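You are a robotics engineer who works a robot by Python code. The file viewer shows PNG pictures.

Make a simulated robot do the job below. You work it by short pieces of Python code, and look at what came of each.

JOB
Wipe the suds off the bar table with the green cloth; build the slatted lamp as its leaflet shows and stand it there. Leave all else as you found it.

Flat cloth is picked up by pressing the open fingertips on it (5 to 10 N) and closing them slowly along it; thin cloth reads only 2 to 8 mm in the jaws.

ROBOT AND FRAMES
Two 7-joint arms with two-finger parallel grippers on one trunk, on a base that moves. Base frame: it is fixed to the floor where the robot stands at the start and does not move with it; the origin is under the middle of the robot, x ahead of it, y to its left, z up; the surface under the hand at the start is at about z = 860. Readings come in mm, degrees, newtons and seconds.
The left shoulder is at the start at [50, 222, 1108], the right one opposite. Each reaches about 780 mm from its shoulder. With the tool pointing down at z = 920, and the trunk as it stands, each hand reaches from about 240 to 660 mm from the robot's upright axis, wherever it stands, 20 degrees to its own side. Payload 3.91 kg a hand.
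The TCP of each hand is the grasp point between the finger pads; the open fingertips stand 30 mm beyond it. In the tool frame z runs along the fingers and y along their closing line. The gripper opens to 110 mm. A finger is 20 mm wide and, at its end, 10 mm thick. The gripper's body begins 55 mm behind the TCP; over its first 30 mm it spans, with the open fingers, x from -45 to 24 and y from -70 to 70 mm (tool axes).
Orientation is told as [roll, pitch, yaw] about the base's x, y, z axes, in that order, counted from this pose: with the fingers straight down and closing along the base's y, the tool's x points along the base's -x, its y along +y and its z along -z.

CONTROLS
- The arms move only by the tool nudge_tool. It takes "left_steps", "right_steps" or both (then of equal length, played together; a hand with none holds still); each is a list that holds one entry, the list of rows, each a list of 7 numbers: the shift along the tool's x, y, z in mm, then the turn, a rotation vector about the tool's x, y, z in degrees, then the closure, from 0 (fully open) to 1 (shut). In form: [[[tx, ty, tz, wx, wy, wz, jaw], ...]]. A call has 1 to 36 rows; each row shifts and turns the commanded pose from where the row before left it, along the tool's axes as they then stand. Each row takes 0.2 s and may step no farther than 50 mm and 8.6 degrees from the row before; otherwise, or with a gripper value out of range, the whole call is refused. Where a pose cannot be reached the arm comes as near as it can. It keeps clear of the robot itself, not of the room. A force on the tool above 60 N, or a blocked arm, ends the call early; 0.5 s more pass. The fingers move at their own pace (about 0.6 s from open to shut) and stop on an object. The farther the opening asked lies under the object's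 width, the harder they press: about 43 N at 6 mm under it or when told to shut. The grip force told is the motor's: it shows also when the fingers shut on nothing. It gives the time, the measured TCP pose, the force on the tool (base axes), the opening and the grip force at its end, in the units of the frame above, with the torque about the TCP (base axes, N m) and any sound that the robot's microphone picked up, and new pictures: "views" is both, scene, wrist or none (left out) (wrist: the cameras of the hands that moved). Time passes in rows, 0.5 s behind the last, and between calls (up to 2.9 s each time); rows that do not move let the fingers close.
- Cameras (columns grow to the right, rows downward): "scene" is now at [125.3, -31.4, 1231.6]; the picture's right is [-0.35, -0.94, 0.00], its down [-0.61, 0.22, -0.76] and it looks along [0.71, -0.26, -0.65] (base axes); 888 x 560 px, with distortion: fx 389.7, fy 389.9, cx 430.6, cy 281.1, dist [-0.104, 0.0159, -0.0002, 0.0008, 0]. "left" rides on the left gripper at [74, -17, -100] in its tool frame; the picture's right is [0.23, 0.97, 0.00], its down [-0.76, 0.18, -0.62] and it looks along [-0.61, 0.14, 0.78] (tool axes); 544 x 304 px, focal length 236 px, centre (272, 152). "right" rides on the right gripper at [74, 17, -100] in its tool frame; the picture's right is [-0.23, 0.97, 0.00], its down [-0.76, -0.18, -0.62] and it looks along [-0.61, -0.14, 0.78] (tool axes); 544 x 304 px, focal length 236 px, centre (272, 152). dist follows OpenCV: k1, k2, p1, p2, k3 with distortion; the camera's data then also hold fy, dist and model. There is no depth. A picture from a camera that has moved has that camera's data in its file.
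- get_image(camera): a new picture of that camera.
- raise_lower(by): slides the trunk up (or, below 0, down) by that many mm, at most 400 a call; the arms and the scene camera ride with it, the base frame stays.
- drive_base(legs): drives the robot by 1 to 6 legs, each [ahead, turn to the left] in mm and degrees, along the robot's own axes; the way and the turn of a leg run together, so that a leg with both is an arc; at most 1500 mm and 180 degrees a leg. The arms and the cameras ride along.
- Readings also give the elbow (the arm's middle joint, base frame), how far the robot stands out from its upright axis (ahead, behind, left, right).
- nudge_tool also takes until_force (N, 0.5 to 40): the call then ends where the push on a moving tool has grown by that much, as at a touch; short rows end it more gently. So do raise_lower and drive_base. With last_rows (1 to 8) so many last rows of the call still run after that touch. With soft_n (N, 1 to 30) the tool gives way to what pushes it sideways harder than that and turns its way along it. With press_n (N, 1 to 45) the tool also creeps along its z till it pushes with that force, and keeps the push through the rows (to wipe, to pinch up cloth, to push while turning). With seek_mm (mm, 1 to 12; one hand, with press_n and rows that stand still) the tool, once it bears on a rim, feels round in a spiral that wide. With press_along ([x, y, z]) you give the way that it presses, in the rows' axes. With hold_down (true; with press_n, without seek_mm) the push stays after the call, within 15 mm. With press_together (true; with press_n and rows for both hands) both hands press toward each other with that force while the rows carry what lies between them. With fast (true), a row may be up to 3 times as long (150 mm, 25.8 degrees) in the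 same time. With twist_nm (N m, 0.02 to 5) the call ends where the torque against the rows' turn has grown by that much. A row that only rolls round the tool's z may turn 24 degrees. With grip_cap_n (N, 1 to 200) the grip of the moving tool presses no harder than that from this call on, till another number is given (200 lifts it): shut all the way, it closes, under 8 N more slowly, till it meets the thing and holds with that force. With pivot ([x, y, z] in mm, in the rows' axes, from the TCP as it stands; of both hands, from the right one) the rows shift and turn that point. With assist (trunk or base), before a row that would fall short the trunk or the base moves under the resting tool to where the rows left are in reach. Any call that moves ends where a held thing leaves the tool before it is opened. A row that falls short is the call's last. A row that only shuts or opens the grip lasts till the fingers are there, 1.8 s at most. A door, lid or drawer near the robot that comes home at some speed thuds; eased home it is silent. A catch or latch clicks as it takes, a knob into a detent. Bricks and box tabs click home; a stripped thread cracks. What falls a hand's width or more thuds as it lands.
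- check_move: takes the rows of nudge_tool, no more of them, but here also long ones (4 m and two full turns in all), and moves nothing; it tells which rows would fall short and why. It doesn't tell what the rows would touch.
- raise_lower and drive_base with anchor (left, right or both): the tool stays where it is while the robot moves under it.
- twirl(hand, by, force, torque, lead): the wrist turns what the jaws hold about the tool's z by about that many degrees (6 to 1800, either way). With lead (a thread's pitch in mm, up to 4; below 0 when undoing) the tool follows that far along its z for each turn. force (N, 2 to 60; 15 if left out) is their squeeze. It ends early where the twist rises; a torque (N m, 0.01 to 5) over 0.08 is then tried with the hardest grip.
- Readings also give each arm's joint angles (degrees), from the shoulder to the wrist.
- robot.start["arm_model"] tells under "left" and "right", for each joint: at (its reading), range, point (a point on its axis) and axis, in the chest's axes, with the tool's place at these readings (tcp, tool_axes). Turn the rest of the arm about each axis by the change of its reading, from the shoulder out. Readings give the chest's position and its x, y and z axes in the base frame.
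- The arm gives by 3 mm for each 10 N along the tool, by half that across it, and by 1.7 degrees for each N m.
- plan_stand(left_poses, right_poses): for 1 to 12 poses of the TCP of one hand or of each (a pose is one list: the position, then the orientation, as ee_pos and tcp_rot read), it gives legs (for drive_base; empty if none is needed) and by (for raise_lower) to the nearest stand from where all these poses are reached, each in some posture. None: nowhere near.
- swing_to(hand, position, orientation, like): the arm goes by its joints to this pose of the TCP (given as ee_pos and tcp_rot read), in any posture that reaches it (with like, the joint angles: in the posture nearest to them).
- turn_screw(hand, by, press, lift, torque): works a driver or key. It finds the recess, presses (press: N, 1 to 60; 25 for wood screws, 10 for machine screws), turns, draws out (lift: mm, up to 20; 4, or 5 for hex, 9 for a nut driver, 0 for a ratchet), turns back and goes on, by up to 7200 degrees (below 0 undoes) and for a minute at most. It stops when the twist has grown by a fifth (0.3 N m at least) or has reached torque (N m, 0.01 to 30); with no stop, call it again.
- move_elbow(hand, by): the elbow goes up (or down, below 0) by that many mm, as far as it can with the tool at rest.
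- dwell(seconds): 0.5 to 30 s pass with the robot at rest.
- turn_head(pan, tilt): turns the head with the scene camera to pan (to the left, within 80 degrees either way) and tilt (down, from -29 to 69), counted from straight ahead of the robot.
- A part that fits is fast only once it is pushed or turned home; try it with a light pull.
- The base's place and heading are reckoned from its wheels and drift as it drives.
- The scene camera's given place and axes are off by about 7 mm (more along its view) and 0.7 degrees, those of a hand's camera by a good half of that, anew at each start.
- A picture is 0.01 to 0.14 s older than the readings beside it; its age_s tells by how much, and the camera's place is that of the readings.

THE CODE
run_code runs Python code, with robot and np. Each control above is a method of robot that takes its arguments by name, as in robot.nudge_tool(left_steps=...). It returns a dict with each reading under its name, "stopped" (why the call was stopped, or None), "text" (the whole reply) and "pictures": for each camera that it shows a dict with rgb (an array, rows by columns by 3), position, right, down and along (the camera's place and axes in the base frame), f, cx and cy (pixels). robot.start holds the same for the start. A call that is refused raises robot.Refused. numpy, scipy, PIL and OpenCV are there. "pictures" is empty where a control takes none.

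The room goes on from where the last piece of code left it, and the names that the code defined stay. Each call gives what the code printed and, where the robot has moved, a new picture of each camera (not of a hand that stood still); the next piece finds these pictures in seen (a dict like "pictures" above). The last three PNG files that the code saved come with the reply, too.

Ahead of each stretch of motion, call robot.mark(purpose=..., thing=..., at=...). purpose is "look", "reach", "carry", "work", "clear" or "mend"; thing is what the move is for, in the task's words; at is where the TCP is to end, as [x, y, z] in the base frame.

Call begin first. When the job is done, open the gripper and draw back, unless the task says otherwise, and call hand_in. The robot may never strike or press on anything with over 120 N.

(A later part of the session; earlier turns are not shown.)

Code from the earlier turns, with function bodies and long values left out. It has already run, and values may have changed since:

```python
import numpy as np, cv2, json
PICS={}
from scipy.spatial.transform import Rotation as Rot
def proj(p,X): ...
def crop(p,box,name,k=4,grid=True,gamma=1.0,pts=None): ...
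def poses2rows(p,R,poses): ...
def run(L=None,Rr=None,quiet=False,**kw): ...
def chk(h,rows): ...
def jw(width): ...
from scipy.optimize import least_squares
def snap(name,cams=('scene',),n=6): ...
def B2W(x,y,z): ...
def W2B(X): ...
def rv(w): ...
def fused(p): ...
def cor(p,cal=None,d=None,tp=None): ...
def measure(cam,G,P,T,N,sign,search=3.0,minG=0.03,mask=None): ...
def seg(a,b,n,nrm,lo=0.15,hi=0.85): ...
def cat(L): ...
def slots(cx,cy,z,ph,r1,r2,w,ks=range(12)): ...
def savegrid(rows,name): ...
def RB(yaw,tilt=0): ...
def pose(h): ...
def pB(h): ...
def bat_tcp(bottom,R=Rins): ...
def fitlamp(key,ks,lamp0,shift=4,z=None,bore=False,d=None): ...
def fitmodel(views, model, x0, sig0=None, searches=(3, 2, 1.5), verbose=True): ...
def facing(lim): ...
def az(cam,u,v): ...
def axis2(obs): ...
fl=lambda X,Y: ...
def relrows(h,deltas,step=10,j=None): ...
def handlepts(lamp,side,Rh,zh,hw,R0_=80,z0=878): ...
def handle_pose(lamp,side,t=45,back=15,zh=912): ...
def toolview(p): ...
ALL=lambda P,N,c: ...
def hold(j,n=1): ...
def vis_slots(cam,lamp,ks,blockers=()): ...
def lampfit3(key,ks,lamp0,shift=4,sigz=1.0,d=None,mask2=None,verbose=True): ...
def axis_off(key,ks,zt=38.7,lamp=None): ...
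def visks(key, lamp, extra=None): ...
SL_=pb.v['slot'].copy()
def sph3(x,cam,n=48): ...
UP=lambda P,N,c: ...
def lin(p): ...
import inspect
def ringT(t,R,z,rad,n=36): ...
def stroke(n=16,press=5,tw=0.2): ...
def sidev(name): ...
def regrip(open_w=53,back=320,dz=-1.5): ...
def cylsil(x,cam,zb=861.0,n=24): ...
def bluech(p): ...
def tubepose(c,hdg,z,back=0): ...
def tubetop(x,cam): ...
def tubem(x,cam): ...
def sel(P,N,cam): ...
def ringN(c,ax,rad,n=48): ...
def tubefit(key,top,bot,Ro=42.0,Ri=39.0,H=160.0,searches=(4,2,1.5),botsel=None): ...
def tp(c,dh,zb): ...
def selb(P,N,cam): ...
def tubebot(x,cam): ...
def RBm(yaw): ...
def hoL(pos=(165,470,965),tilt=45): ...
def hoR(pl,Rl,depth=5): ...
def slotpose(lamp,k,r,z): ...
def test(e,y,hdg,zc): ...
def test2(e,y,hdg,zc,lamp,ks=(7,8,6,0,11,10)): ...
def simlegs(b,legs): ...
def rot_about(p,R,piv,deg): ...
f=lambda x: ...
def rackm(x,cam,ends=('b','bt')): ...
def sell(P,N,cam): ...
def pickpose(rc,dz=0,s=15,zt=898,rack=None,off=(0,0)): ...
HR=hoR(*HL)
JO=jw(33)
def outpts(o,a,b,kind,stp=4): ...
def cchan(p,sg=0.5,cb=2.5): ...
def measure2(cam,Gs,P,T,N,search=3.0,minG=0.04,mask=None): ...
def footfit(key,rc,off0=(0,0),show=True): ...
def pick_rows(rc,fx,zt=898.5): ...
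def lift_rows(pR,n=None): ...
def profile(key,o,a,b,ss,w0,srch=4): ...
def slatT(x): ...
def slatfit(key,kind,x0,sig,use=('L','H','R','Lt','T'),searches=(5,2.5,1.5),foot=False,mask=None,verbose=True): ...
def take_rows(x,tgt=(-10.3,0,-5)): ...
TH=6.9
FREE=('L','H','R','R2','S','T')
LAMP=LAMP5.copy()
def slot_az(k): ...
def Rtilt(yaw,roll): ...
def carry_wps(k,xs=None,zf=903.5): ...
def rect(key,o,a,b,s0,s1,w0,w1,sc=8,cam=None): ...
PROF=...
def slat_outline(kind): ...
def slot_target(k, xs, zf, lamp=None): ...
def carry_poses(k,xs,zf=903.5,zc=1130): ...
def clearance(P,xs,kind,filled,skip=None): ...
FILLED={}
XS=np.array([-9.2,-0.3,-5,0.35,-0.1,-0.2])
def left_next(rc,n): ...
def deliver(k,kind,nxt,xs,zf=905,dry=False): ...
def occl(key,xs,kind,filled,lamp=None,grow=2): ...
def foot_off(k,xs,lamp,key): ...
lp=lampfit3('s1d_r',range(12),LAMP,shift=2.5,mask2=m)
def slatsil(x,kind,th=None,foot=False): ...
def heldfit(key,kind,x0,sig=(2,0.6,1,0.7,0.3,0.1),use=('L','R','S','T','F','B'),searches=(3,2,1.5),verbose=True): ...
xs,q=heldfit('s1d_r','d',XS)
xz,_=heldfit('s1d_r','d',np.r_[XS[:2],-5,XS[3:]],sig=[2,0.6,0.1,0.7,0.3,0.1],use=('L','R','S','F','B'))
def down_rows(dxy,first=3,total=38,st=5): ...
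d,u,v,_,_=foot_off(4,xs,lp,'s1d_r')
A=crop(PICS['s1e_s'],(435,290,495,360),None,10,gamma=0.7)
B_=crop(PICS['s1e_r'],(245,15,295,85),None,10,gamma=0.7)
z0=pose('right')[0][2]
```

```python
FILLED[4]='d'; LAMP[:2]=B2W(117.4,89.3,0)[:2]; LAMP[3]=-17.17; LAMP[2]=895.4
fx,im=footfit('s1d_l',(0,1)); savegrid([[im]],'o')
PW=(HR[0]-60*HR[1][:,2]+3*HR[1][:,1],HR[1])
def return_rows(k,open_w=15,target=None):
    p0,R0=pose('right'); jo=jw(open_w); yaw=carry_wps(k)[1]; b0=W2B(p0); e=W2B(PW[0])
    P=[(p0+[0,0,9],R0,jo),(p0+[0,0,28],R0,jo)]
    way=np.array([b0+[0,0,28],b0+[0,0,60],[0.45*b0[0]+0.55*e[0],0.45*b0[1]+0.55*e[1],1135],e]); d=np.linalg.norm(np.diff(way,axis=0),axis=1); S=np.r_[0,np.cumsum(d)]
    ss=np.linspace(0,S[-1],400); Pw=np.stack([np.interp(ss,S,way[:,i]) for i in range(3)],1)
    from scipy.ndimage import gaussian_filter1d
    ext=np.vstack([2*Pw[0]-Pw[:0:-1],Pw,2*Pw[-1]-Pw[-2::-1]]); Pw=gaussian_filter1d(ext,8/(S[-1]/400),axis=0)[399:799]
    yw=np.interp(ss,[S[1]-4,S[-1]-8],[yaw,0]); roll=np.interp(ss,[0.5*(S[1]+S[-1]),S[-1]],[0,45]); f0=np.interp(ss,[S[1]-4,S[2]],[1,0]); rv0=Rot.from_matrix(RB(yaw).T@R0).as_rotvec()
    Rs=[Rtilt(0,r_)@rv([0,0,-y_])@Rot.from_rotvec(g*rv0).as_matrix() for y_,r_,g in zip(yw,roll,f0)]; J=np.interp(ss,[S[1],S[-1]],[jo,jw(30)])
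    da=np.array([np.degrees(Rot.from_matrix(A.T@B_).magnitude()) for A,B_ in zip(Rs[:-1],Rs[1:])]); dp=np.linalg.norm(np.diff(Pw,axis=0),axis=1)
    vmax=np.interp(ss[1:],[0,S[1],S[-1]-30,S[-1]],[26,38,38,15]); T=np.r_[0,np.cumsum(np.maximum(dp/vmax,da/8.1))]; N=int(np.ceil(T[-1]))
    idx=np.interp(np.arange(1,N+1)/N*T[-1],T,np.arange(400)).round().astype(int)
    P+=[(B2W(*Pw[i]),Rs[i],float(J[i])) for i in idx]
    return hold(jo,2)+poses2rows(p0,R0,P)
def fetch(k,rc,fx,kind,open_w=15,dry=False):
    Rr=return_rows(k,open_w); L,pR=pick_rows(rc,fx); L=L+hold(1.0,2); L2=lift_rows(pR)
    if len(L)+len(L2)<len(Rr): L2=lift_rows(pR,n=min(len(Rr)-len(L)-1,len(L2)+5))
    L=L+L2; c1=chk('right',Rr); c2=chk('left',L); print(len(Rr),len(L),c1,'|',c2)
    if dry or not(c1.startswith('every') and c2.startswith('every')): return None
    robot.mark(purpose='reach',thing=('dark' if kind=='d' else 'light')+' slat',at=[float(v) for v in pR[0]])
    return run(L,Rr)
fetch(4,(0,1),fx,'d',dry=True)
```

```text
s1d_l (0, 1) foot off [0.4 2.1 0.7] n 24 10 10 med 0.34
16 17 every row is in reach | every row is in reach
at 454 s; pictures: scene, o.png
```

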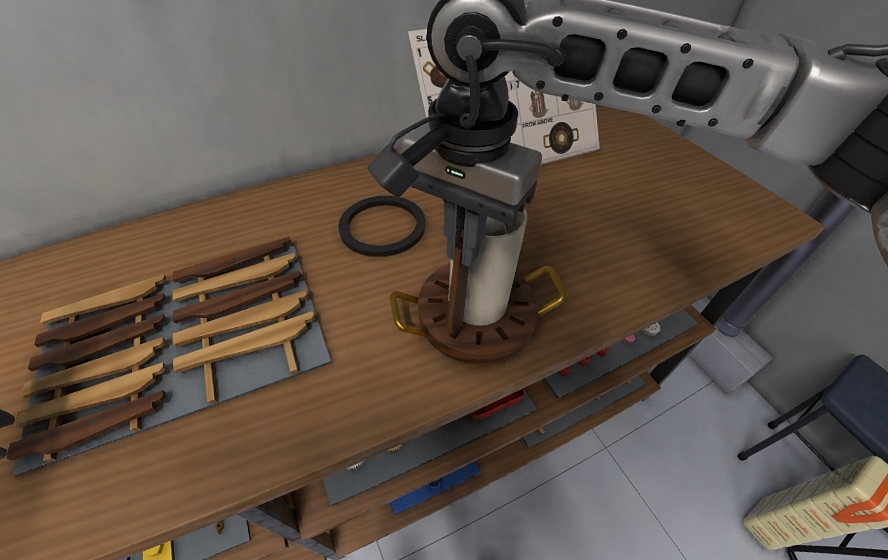

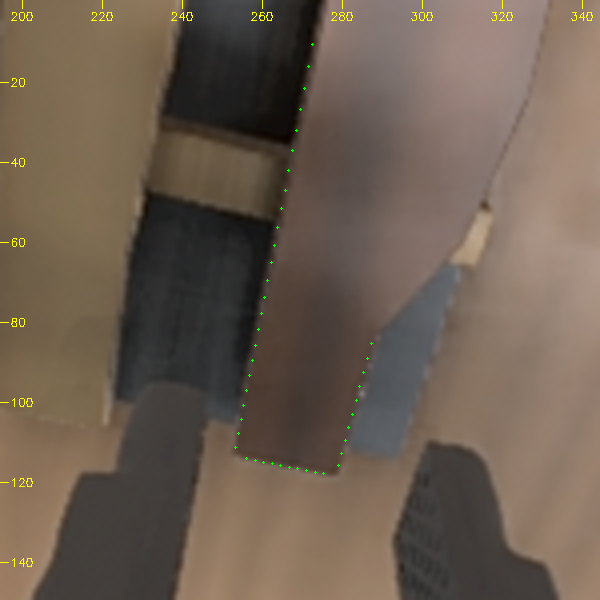

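```python
def at_handover(name,kind):
    snap(name,('scene','left','right'),n=6); tl,Rl=fused(PICS[name+'_l']); tr,R1=fused(PICS[name+'_r'])
    top=R1.T@(tl+Rl@[185,-10,20]-tr)+[0,3,0]; print('expected',top.round(1))
    x,q=slatfit(name+'_r',kind,[*top,0,0,0],[3,3,1,0.7,0.7,0.5],use=FREE)
    a=crop(PICS[name+'_r'],(235,5,315,125),None,6,gamma=0.8,pts=q); b=crop(PICS[name+'_l'],(220,0,380,180),None,4,gamma=0.7); savegrid([[a,b]],'o'); return x
r=fetch(4,(0,1),fx,'d'); x=at_handover('s2b','d')
```

```text
16 17 every row is in reach | every row is in reach
t 458.0 stopped None base [277.7, 216.8, -44.0] chest z 1215.1
  left [737.6, 193.0, 963.4] [-0.2, 44.9, 71.0] F [-0.1, -0.2, 0.1] M [0.05, 0.0, 0.02] w 19.3 42.5 q [54.8, 94.1, -81.3, 118.6, -55.3, 36.9, -68.3] el [676.4, 557.9, 1218.1]
  right [678.3, 21.8, 1121.8] [44.9, 0.1, -19.1] F [-0.2, -0.2, 0.5] M [-0.01, 0.04, 0.02] w 30.1 0.0 q [78.8, 4.2, -65.0, 73.4, -74.3, 79.5, -138.4] el [369.3, -180.3, 1164.0]
  >> left joints allow a turn about the tool's z of: [100.0, -240.0]
  >> right joints allow a turn about the tool's z of: [360.0, -30.0]
  >> stops so far: 2
expected [-10.1  -1.   55.6]
s2b_r slat [-8.29, -0.56, 48.84, -0.42, -0.1, -1.62] {'L': (27, 0.06), 'H': (3, -0.06), 'R': (24, 0.05), 'R2': (13, -0.15), 'S': (4, -0.13), 'T': (3, -0.57)}
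at 458 s; pictures: scene, right, left, o.png
```

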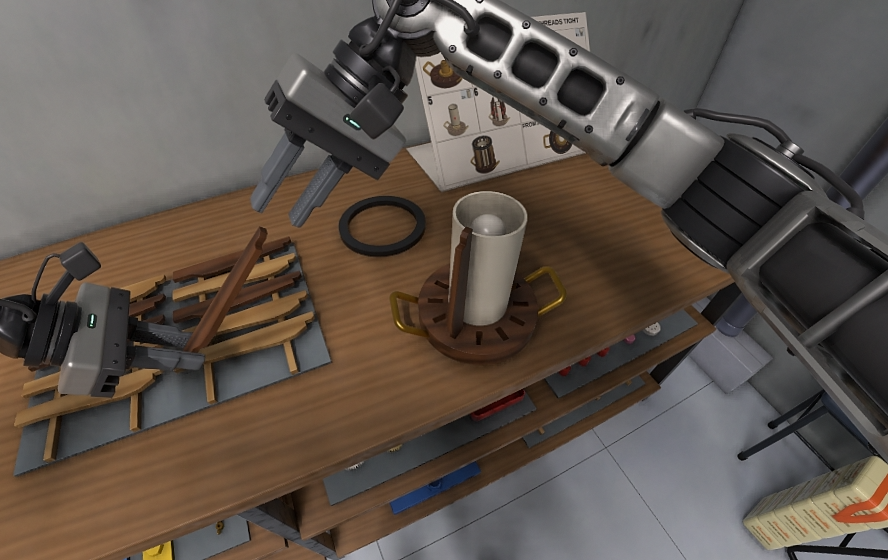

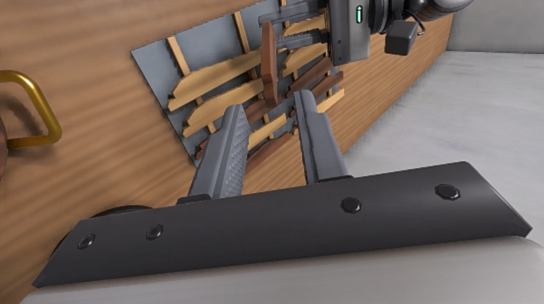

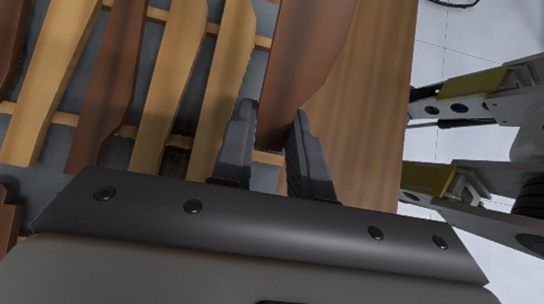

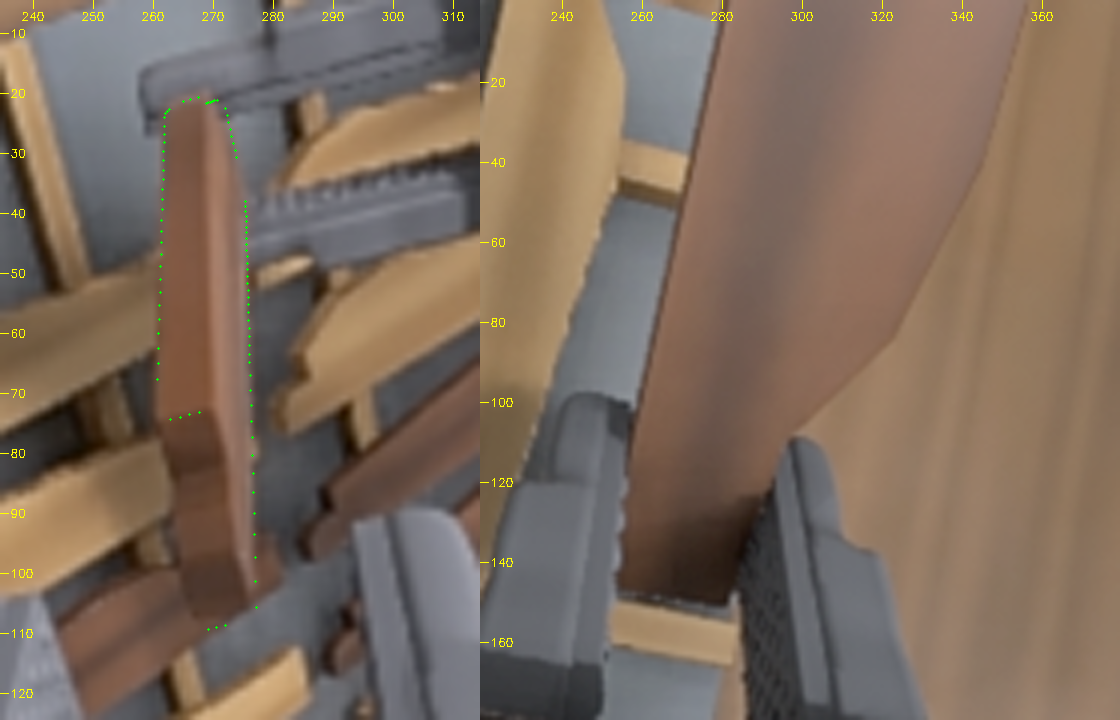

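```python
def at_handover(name,kind,shoot=True):
    if shoot: snap(name,('scene','left','right'),n=6)
    tl,Rl=fused(PICS[name+'_l']); tr,R1=fused(PICS[name+'_r'])
    top=R1.T@(tl+Rl@[185,-10,20]-tr)+[0,3,1.0]; print('expected',top.round(1))
    x,q=slatfit(name+'_r',kind,[*top,0,0,0],[2,3,0.02,0.7,0.7,0.5],use=('L','H','R','R2','S'))
    a=crop(PICS[name+'_r'],(235,5,315,125),None,6,gamma=0.8,pts=q); b=crop(PICS[name+'_l'],(220,0,380,180),None,4,gamma=0.7); savegrid([[a,b]],'o'); return x
def take(x,name,kind):
    robot.mark(purpose='reach',thing=('dark' if kind=='d' else 'light')+' slat (hand over)',at=[float(v) for v in HR[0]])
    r=run(None,take_rows(x,(-10.8,0,-4.5)),quiet=True); snap(name,('right',),n=4)
    print('right w',r['right_grip_width'],'F',r['right_contact_force'],'left F',r['left_contact_force'],r['stopped'])
    xs,q=heldfit(name+'_r',kind,[-10.5,-0.2,-3.5,x[3],0,-0.2],sig=[1.5,0.6,0.5,0.5,0.3,0.1],use=('L','R','S','T','H'))
    return xs,(r['stopped'] is None and 5.5<r['right_grip_width']<8.5)
x=at_handover('s2b','d',False)
xs,ok=take(x,'s2c','d')
if ok: deliver(6,'d',(3,0),xs,dry=True)
```

```text
expected [-10.1  -1.   56.6]
s2b_r slat [-11.07, -1.09, 56.64, 0.15, -0.22, -2.58] {'L': (27, 0.09), 'H': (3, -0.06), 'R': (24, 0.06), 'R2': (13, -0.22), 'S': (4, 0.02)}
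right w 7.0 F [-0.4, -0.2, 0.8] left F [0.8, 0.5, -0.1] None
s2c_r slat [-10.37, -0.76, -4.72, 0.35, -0.77, -1.33] {'L': (27, -0.09), 'R': (24, -0.13), 'S': (4, 0.06), 'T': (3, 0.06), 'H': (3, 0.08)}
15 every row is in reach | every row is in reach | clear [8.8 9.8]
at 460 s; pictures: scene, right, o.png
```

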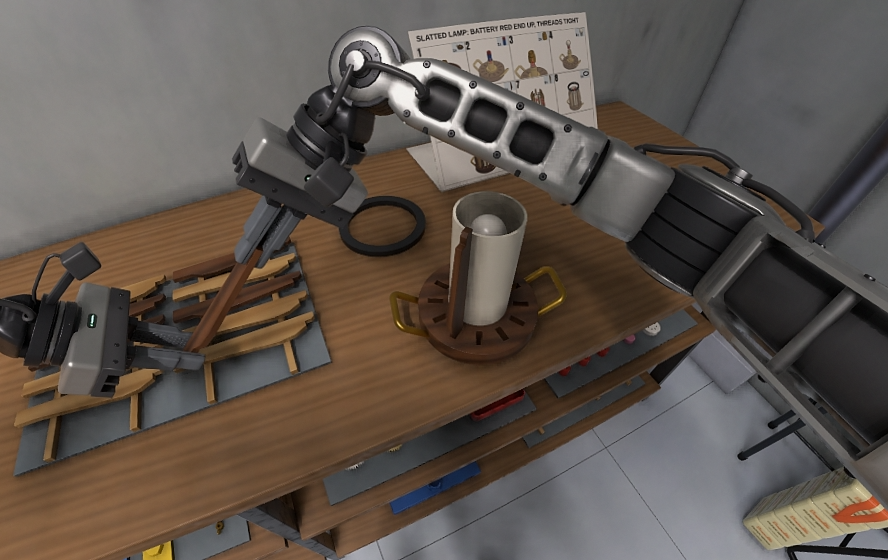

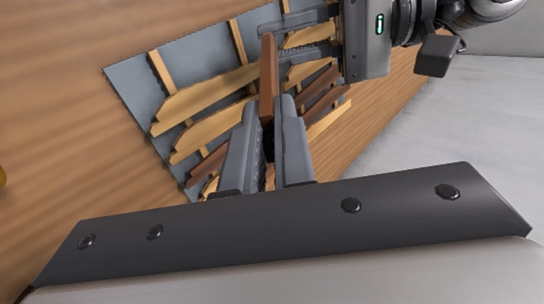

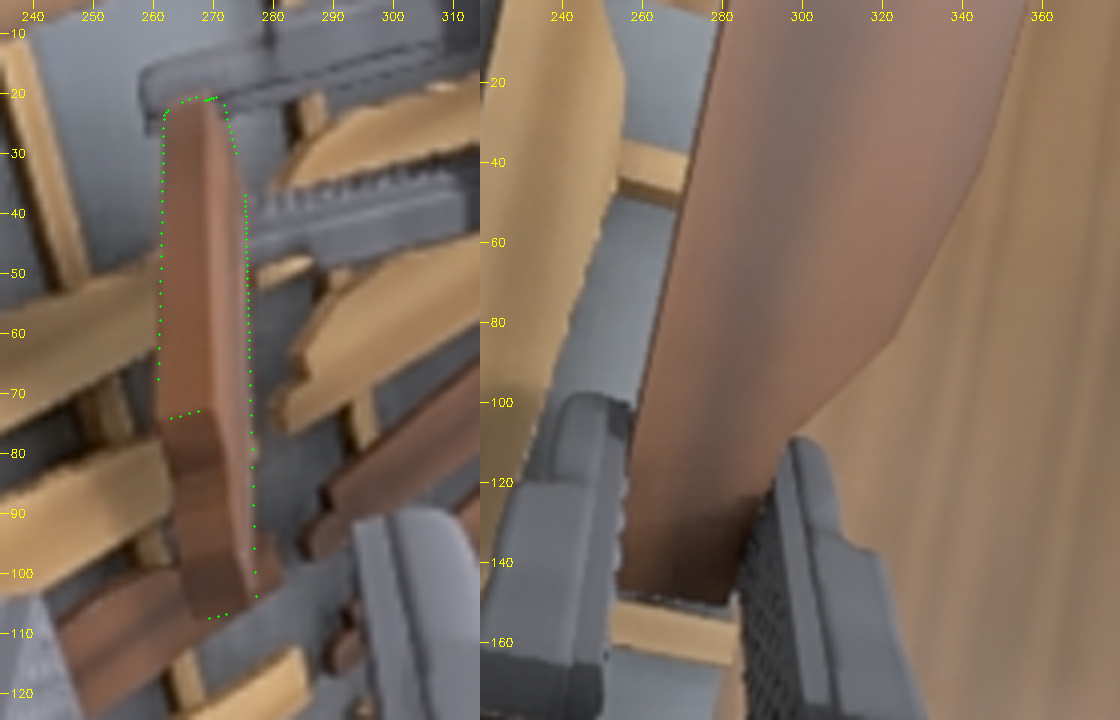

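```python
def settle(xs): return np.array([xs[0],-0.4,xs[2],xs[3],-0.12,-0.25])
def at_slot(name,k,kind,xs,nxt,shoot=True):
    if shoot: snap(name,('scene','left','right'),n=8)
    key=name+'_r'; xs2,q=heldfit(key,kind,xs,sig=(1.5,0.6,0.6,0.6,0.3,0.1))
    lp=lampfit3(key,range(12),LAMP,shift=2.5,mask2=occl(key,xs2,kind,FILLED)); d,u,v,o_,lean=foot_off(k,xs2,lp,key); print('slot-foot r,t,z',o_,'lean',lean)
    B_=crop(PICS[key],(250,15,290,55),None,15,gamma=0.7,pts=np.vstack([q,proj(cor(PICS[key]),slots(*lp,*SL_)[0])]))
    A=crop(PICS[key],(205,0,355,150),None,4,gamma=0.7,pts=proj(cor(PICS[key]),slots(*lp,*SL_)[0])); ims=[A,B_]; fx=None
    if nxt is not None: fx,im=footfit(name+'_l',nxt); ims.append(im)
    savegrid([ims],'o'); return xs2,d,fx,lp
XS=settle(xs); r=deliver(6,'d',(3,0),XS,902.5); xs,d,fx,lp=at_slot('s2d',6,'d',XS,(3,0))
```

```text
15 every row is in reach | every row is in reach | clear [8.8 7.3]
t 463.6 stopped None base [277.7, 216.8, -44.0] chest z 1214.2
  left [871.6, 170.7, 939.6] [0.1, 0.1, 70.1] F [0.2, -0.2, 0.0] M [-0.01, -0.02, -0.02] w 32.4 0.0 q [71.8, 63.3, -81.0, 88.6, -97.9, 82.5, -40.7] el [751.6, 431.1, 1172.9]
  right [514.5, -134.4, 1100.3] [-0.4, -0.3, -17.5] F [-0.9, -0.1, -0.2] M [0.0, 0.03, 0.0] w 7.0 42.9 q [95.7, 31.2, -82.6, 103.7, -83.3, 98.8, -133.1] el [255.9, -254.1, 1245.2]
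  >> left joints allow a turn about the tool's z of: [130.0, -210.0]
  >> right joints allow a turn about the tool's z of: [310.0, -40.0]
  >> stops so far: 2
s2d_r slat [-10.08, -0.23, -5.06, 0.16, -0.21, -1.12] {'L': (26, -0.46), 'R': (24, -0.1), 'S': (4, 0.08), 'T': (3, 0.09), 'F': (6, 0.11), 'B': (8, -0.06)}
s2d_r lamp [118.37, 90.45, 895.37] -17.1 med 0.07 43
slot-foot r,t,z [-0.3 -1.2 -9.9] lean [ 0.2 -0.2  0.7]
s2d_l (3, 0) foot off [0.5 1.3 0.3] n 24 10 10 med 0.29
at 464 s; pictures: scene, right, left, o.png
```

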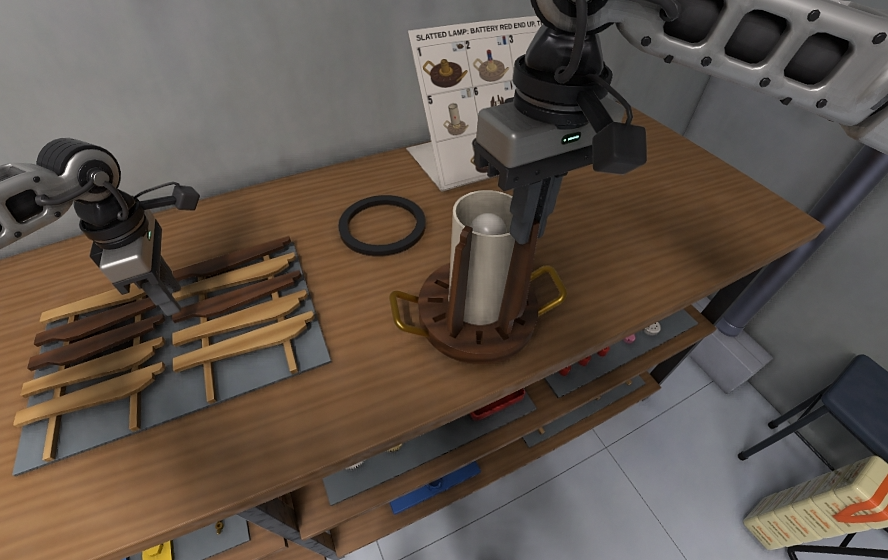

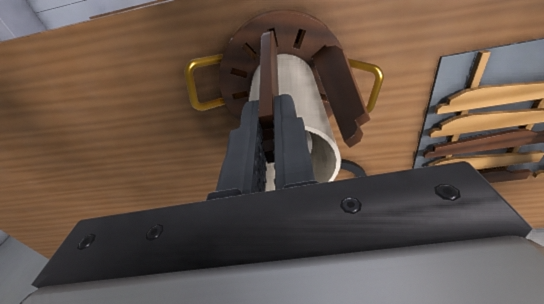

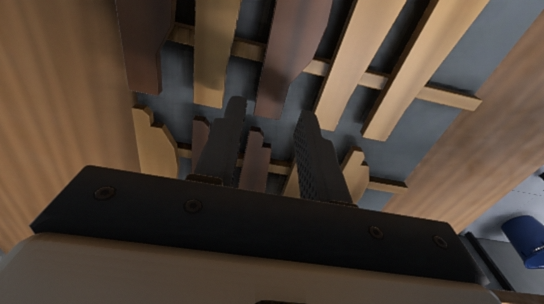

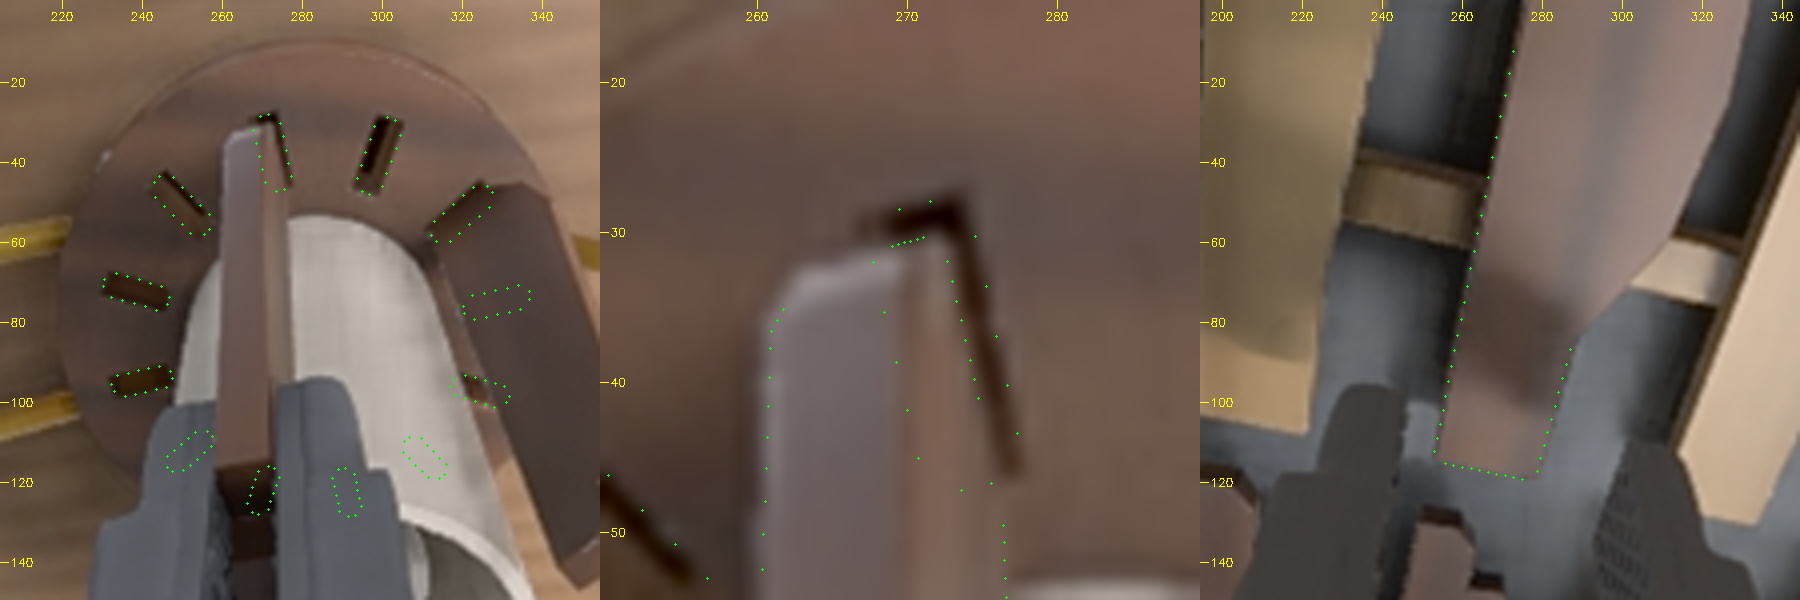

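```python
def insert(k,kind,xs,dxy,f=8):
    t,R=pose('right'); z0=t[2]; gap=(t+R@(slatT(xs)[0]))[2]-LAMP[2]
    robot.mark(purpose='work',thing=('dark' if kind=='d' else 'light')+' slat (into its slot)',at=[float(t[0]+dxy[0]),float(t[1]+dxy[1]),float(z0-gap-26)])
    r=run(None,down_rows(dxy,first=min(3,max(gap-4,0.5)),total=gap+26+8),until_force=f,quiet=True); t,R=pose('right'); zf=(t+R@(slatT(xs)[0]))[2]
    print('sank',round(z0-t[2],1),'foot z',round(zf,1),'F',r['right_contact_force'],'M',r['right_moment'],r['stopped'] and r['stopped'][:40],[l for l in r['text'].split('\n') if 'sound' in l or 'heard' in l]); return zf
def uv(k):
    an=np.radians(LAMP[3]+30*k); u=np.array([np.cos(an),np.sin(an),0]); return u,np.array([-u[1],u[0],0])
u,v=uv(6); zf=insert(6,'d',xs,0.0*u-1.2*v)
if zf<874:
    FILLED[6]='d'; r=fetch(6,(3,0),fx,'d'); x=at_handover('s3b','d')
```

```text
sank 36.3 foot z 869.0 F [0.4, 0.6, 1.2] M [-0.04, -0.05, 0.04] stopped in row 10 (right hand): the forc []
14 17 every row is in reach | every row is in reach
t 470.1 stopped None base [277.7, 216.8, -44.0] chest z 1214.2
  left [736.8, 193.5, 964.9] [0.4, 44.8, 71.1] F [-0.2, 0.2, -1.5] M [0.05, -0.01, -0.02] w 19.7 43.0 q [54.1, 94.3, -79.9, 118.6, -54.9, 37.9, -68.2] el [674.4, 561.4, 1218.9]
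  right [678.0, 21.9, 1122.2] [45.1, 0.3, -19.2] F [0.0, 0.1, 0.2] M [0.03, 0.0, 0.02] w 29.1 0.1 q [80.4, 4.9, -67.1, 73.6, -72.0, 78.0, -138.5] el [368.7, -184.3, 1174.1]
  >> left joints allow a turn about the tool's z of: [100.0, -240.0]
  >> right joints allow a turn about the tool's z of: [360.0, -30.0]
  >> stops so far: 2
expected [-10.1  -1.   54.7]
s3b_r slat [-10.09, -1.16, 54.72, -0.06, -0.37, -2.24] {'L': (27, 0.07), 'H': (3, -0.08), 'R': (24, 0.05), 'R2': (14, -0.25), 'S': (4, 0.05)}
at 470 s; pictures: scene, right, left, o.png
```

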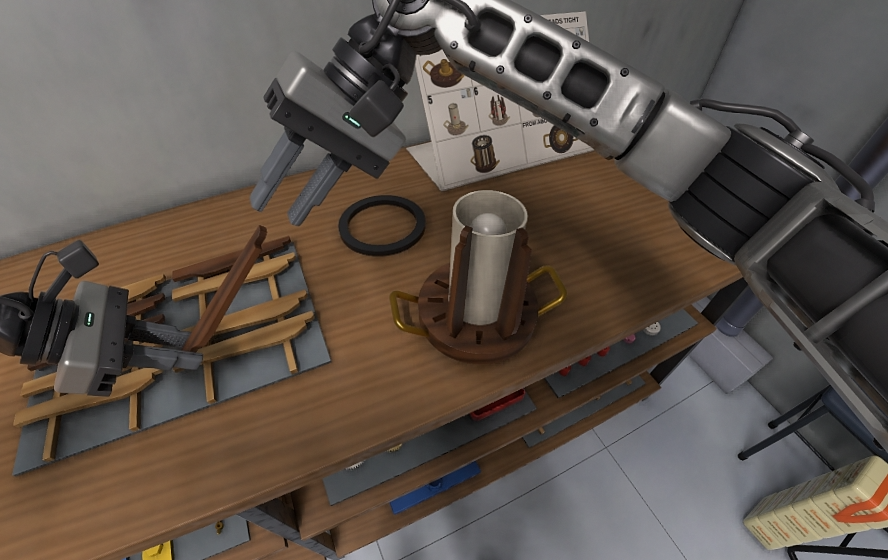

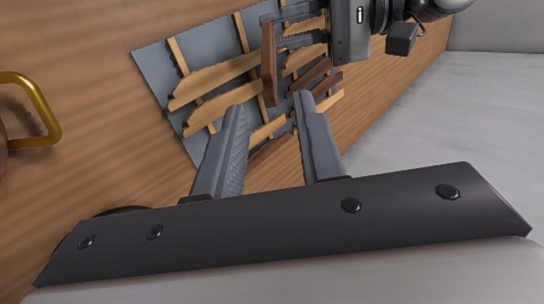

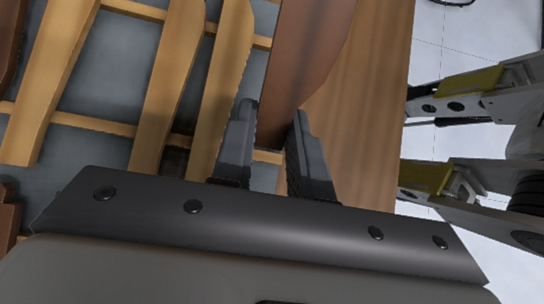

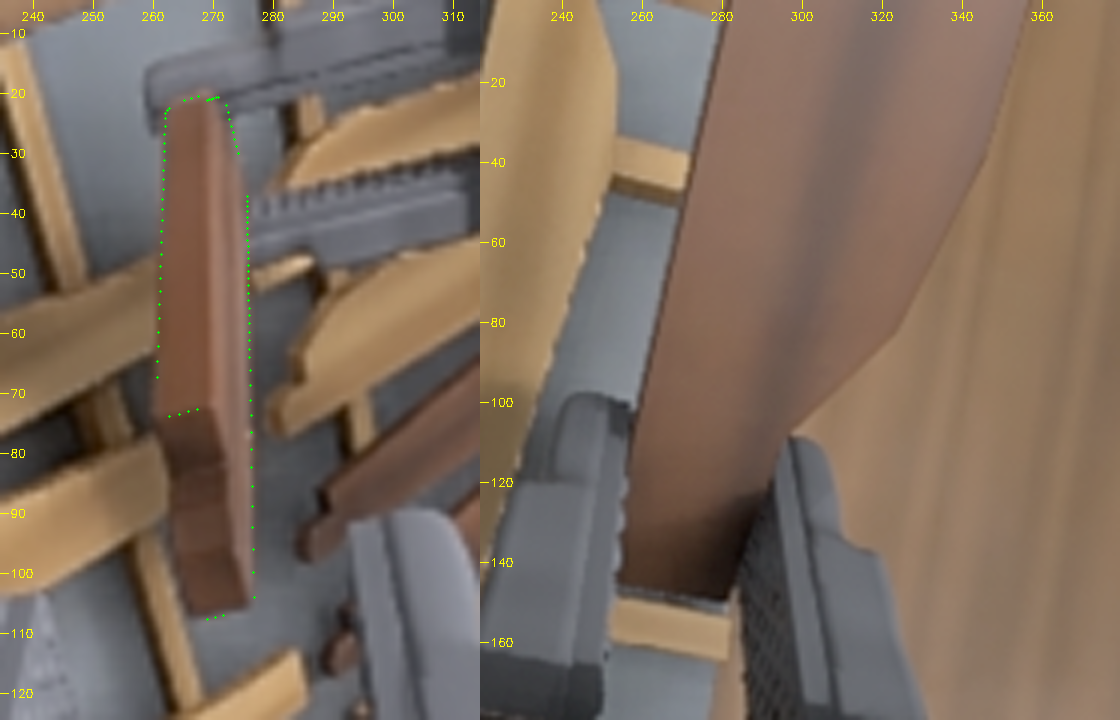

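```python
def merge_rows(rows,m=2):
    out=[]
    for i in range(0,len(rows),m):
        p=np.zeros(3);R=np.eye(3)
        for r_ in rows[i:i+m]: p=p+R@r_[:3]; R=R@rv(r_[3:6])
        out.append([*map(float,p),*map(float,np.degrees(Rot.from_matrix(R).as_rotvec())),rows[min(i+m,len(rows))-1][6]])
    return out
def chk(h,rows):
    if len(rows)>36: rows=merge_rows(rows,int(np.ceil(len(rows)/36)))
    return robot.check_move(**{h+'_steps':[rows]})['text']
def deliver(k,kind,nxt,xs,zf=902.5,dry=False):
    P,st=carry_poses(k,xs,zf); Rr=poses2rows(*st,P); L=left_next(nxt,len(Rr)); cl_=clearance(P,xs,kind,FILLED)
    c1=chk('right',Rr); c2=chk('left',L); print(len(Rr),c1,'|',c2,'| clear',cl_.min(0).round(1),cl_[:-8].min(0).round(1))
    if dry: print([W2B(p).round(0).tolist() for p,_,_ in P])
    if dry or not(c1.startswith('every') and c2.startswith('every')) or cl_[:,0].min()<6.5: return None
    robot.mark(purpose='carry',thing=('dark' if kind=='d' else 'light')+' slat',at=[float(v) for v in slot_target(k,xs,869.5)[0]])
    return run(hold(JO,1)+L,hold(1.0,1)+Rr)
xs,ok=take(x,'s3c','d'); XS=settle(xs)
if ok: deliver(8,'d',(3,1),XS,dry=True)
```

```text
right w 7.2 F [0.1, 0.8, -0.2] left F [0.0, 0.0, -0.1] None
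s3c_r slat [-11.62, -0.65, -3.64, 0.12, -0.48, -0.93] {'L': (27, -0.14), 'R': (24, -0.26), 'S': (4, 0.18), 'T': (3, 0.19), 'H': (3, 0.12)}
45 every row is in reach | every row is in reach | clear [10.3  7.3] [21.6 50.8]
[[157.0, 309.0, 1095.0], [154.0, 284.0, 1110.0], [153.0, 274.0, 1116.0], [152.0, 265.0, 1120.0], [150.0, 256.0, 1123.0], [148.0, 247.0, 1127.0], [143.0, 240.0, 1129.0], [136.0, 234.0, 1130.0], [127.0, 230.0, 1130.0], [118.0, 226.0, 1130.0], [109.0, 221.0, 1130.0], [100.0, 217.0, 1130.0], [90.0, 212.0, 1130.0], [80.0, 208.0, 1130.0], [70.0, 203.0, 1130.0], [60.0, 199.0, 1130.0], [50.0, 194.0, 1130.0], [41.0, 188.0, 1130.0], [33.0, 180.0, 1130.0], [26.0, 172.0, 1130.0], [19.0, 165.0, 1130.0], [13.0, 156.0, 1130.0], [7.0, 147.0, 1130.0], [3.0, 137.0, 1130.0], [-0.0, 126.0, 1130.0], [-4.0, 116.0, 1130.0], [-6.0, 105.0, 1130.0], [-6.0, 95.0, 1130.0], [-6.0, 84.0, 1130.0], [-5.0, 73.0, 1130.0], [-4.0, 62.0, 1130.0], [-1.0, 52.0, 1130.0], [3.0, 42.0, 1130.0], [8.0, 32.0, 1130.0], [13.0, 22.0, 1130.0], [19.0, 13.0, 1130.0], [26.0, 5.0, 1130.0], [34.0, -2.0, 1130.0], [43.0, -9.0, 1130.0], [51.0, -15.0, 1130.0], [58.0, -16.0, 1129.0], [70.0, -0.0, 1125.0], [80.0, 19.0, 1118.0], [85.0, 28.0, 1107.0], [88.0, 34.0, 1099.0]]
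at 472 s; pictures: scene, right
```

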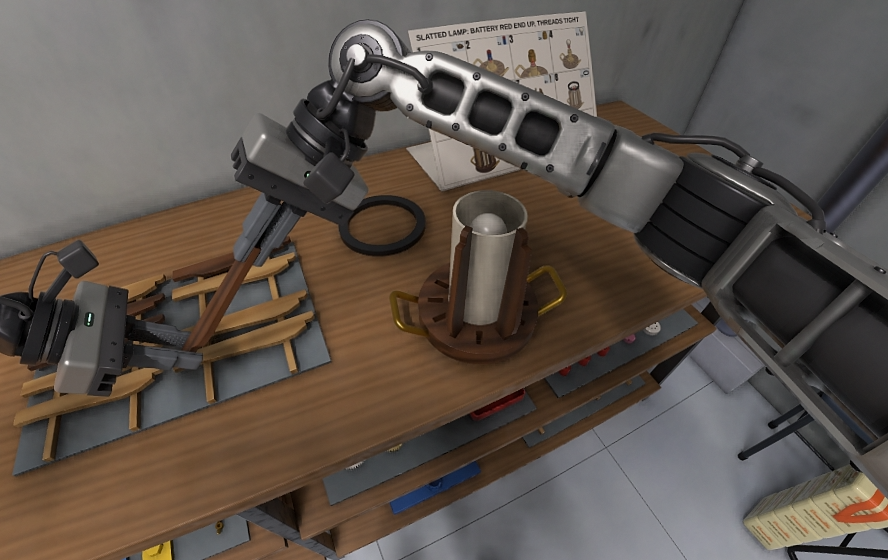

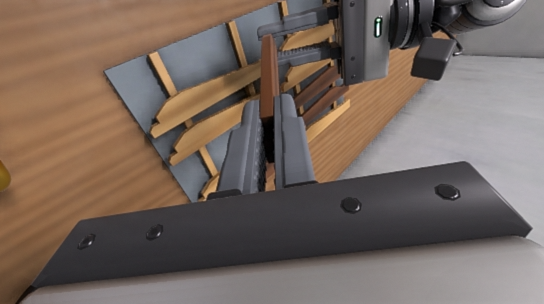

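```python
src=inspect.getsource(carry_poses).replace('da/7.9','da/(13.0 if abs(yaw)>170 else 7.9)'); exec(src); SRC_carry=src
src=inspect.getsource(return_rows).replace('da/8.1','da/(15.0 if abs(yaw)>140 else 8.1)'); exec(src); SRC_ret=src
def big(rows): return max(np.linalg.norm(r_[3:6]) for r_ in rows)>8.55
def deliver(k,kind,nxt,xs,zf=902.5,dry=False):
    P,st=carry_poses(k,xs,zf); Rr=poses2rows(*st,P); L=left_next(nxt,len(Rr)); cl_=clearance(P,xs,kind,FILLED)
    c1=chk('right',Rr); c2=chk('left',L); print(len(Rr),c1,'|',c2,'| clear',cl_.min(0).round(1),cl_[:-8].min(0).round(1))
    if dry: print([W2B(p).round(0).tolist() for p,_,_ in P])
    if dry or not(c1.startswith('every') and c2.startswith('every')) or cl_[:,0].min()<6.5: return None
    robot.mark(purpose='carry',thing=('dark' if kind=='d' else 'light')+' slat',at=[float(v) for v in slot_target(k,xs,869.5)[0]])
    return run(hold(JO,1)+L,hold(1.0,1)+Rr,**({'fast':True} if big(Rr) else {}))
def fetch(k,rc,fx,kind,open_w=15,dry=False):
    Rr=return_rows(k,open_w); L,pR=pick_rows(rc,fx); L=L+hold(1.0,2); L2=lift_rows(pR)
    if len(L)+len(L2)<len(Rr): L2=lift_rows(pR,n=min(len(Rr)-len(L)-1,len(L2)+5))
    L=L+L2; c1=chk('right',Rr); c2=chk('left',L); print(len(Rr),len(L),c1,'|',c2)
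    if dry or not(c1.startswith('every') and c2.startswith('every')): return None
    robot.mark(purpose='reach',thing=('dark' if kind=='d' else 'light')+' slat',at=[float(v) for v in pR[0]])
    return run(L,Rr,**({'fast':True} if big(Rr) else {}))
r=deliver(8,'d',(3,1),XS)
if r: xs,d,fx,lp=at_slot('s3d',8,'d',XS,(3,1))
```

```text
29 every row is in reach | every row is in reach | clear [10.3  7.3] [22.1 51.1]
t 478.4 stopped None base [277.7, 216.8, -44.0] chest z 1217.5
  left [945.0, 373.9, 940.3] [-0.3, 0.5, 70.5] F [-0.1, 0.2, -0.1] M [0.0, 0.0, -0.01] w 32.8 0.1 q [54.0, 83.7, -66.4, 77.0, -90.4, 76.8, -73.1] el [706.5, 527.0, 1192.1]
  right [526.0, -194.7, 1098.6] [0.0, 0.1, 42.9] F [0.2, -0.4, -0.5] M [0.0, 0.01, -0.02] w 7.2 43.0 q [112.4, 31.2, -107.5, 92.5, -71.1, 84.1, 150.5] el [244.4, -244.8, 1311.0]
  >> left joints allow a turn about the tool's z of: [100.0, -240.0]
  >> right joints allow a turn about the tool's z of: [20.0, -320.0]
  >> stops so far: 2
s3d_r slat [-11.63, -0.08, -3.57, -0.14, -0.15, -1.42] {'L': (27, -0.39), 'R': (20, -0.17), 'S': (4, 0.32), 'T': (3, 0.24), 'F': (6, 0.15), 'B': (8, -0.08)}
s3d_r lamp [117.33, 90.48, 895.47] -17.2 med 0.16 40
slot-foot r,t,z [-1.1 -0.6 -6.6] lean [0.1 0.1 1.5]
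s3d_l (3, 1) foot off [1.2 1.7 0.2] n 24 10 5 med 0.2
at 478 s; pictures: scene, right, left, o.png
```

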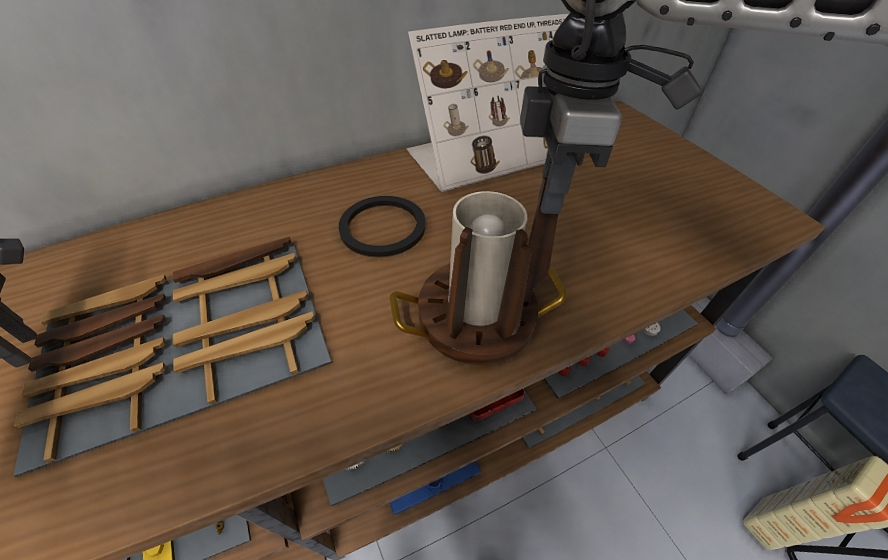

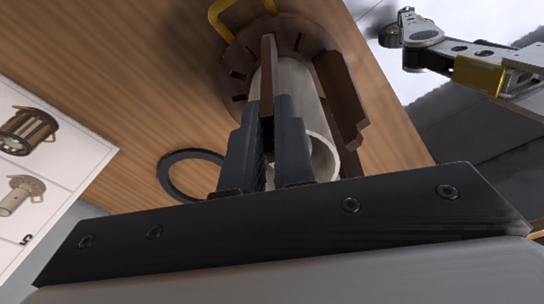

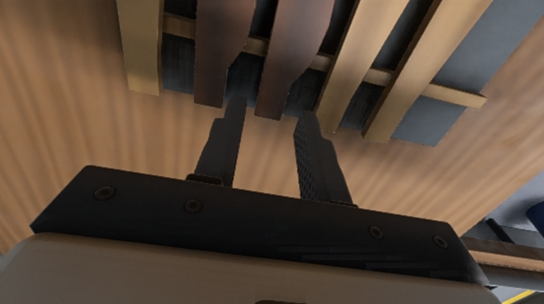

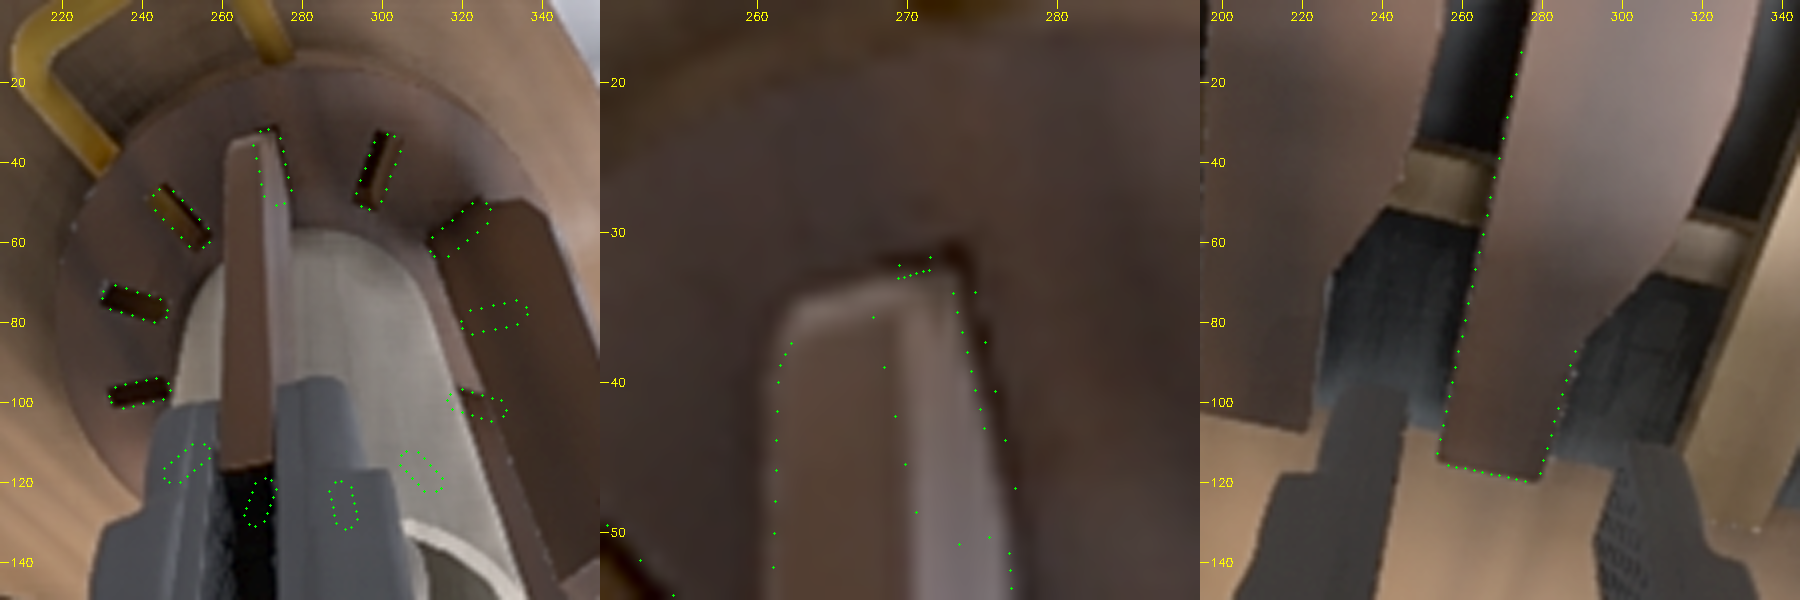

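```python
xs_,_=heldfit('s3d_r','d',XS,sig=(1.5,0.6,0.6,0.6,0.3,0.005)); print(foot_off(8,xs_,lp,'s3d_r')[3:])
u,v=uv(8); zf=insert(8,'d',xs,-0.8*u-0.6*v)
if zf<874:
    FILLED[8]='d'; r=fetch(8,(3,1),fx,'d')
    if r: x=at_handover('s4b','d')
```

```text
s3d_r slat [-11.46, -0.53, -3.83, -0.2, -0.25, -0.25] {'L': (27, -0.68), 'R': (22, -0.45), 'S': (4, 0.32), 'T': (3, 0.26), 'F': (6, 0.12), 'B': (8, 0.05)}
(array([-1. , -0.4, -6.8]), array([0.1, 0.2, 0.3]))
sank 32.4 foot z 869.7 F [-0.5, 0.2, 1.3] M [0.12, 0.11, -0.01] stopped in row 9 (right hand): the force []
26 23 every row is in reach | every row is in reach
t 486.7 stopped None base [277.7, 216.8, -44.0] chest z 1218.3
  left [736.2, 194.6, 963.9] [0.0, 44.9, 71.1] F [0.2, -0.7, 0.8] M [0.01, -0.02, 0.03] w 19.8 42.8 q [43.6, 94.3, -70.9, 118.4, -53.7, 36.3, -69.7] el [677.5, 561.0, 1224.6]
  right [677.8, 20.5, 1122.7] [45.1, -0.2, -19.6] F [0.3, 0.2, 0.5] M [0.0, -0.01, 0.0] w 29.8 0.0 q [78.8, 4.7, -65.4, 74.0, -74.2, 78.6, -138.3] el [367.0, -181.5, 1168.7]
  >> left joints allow a turn about the tool's z of: [100.0, -240.0]
  >> right joints allow a turn about the tool's z of: [360.0, -30.0]
  >> stops so far: 2
expected [-8.8 -0.3 56.9]
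s4b_r slat [-7.83, -0.0, 56.87, 0.13, -0.11, -1.74] {'L': (27, 0.0), 'H': (3, -0.09), 'R': (24, 0.09), 'R2': (13, -0.31), 'S': (4, 0.03)}
at 487 s; pictures: scene, right, left, o.png
```

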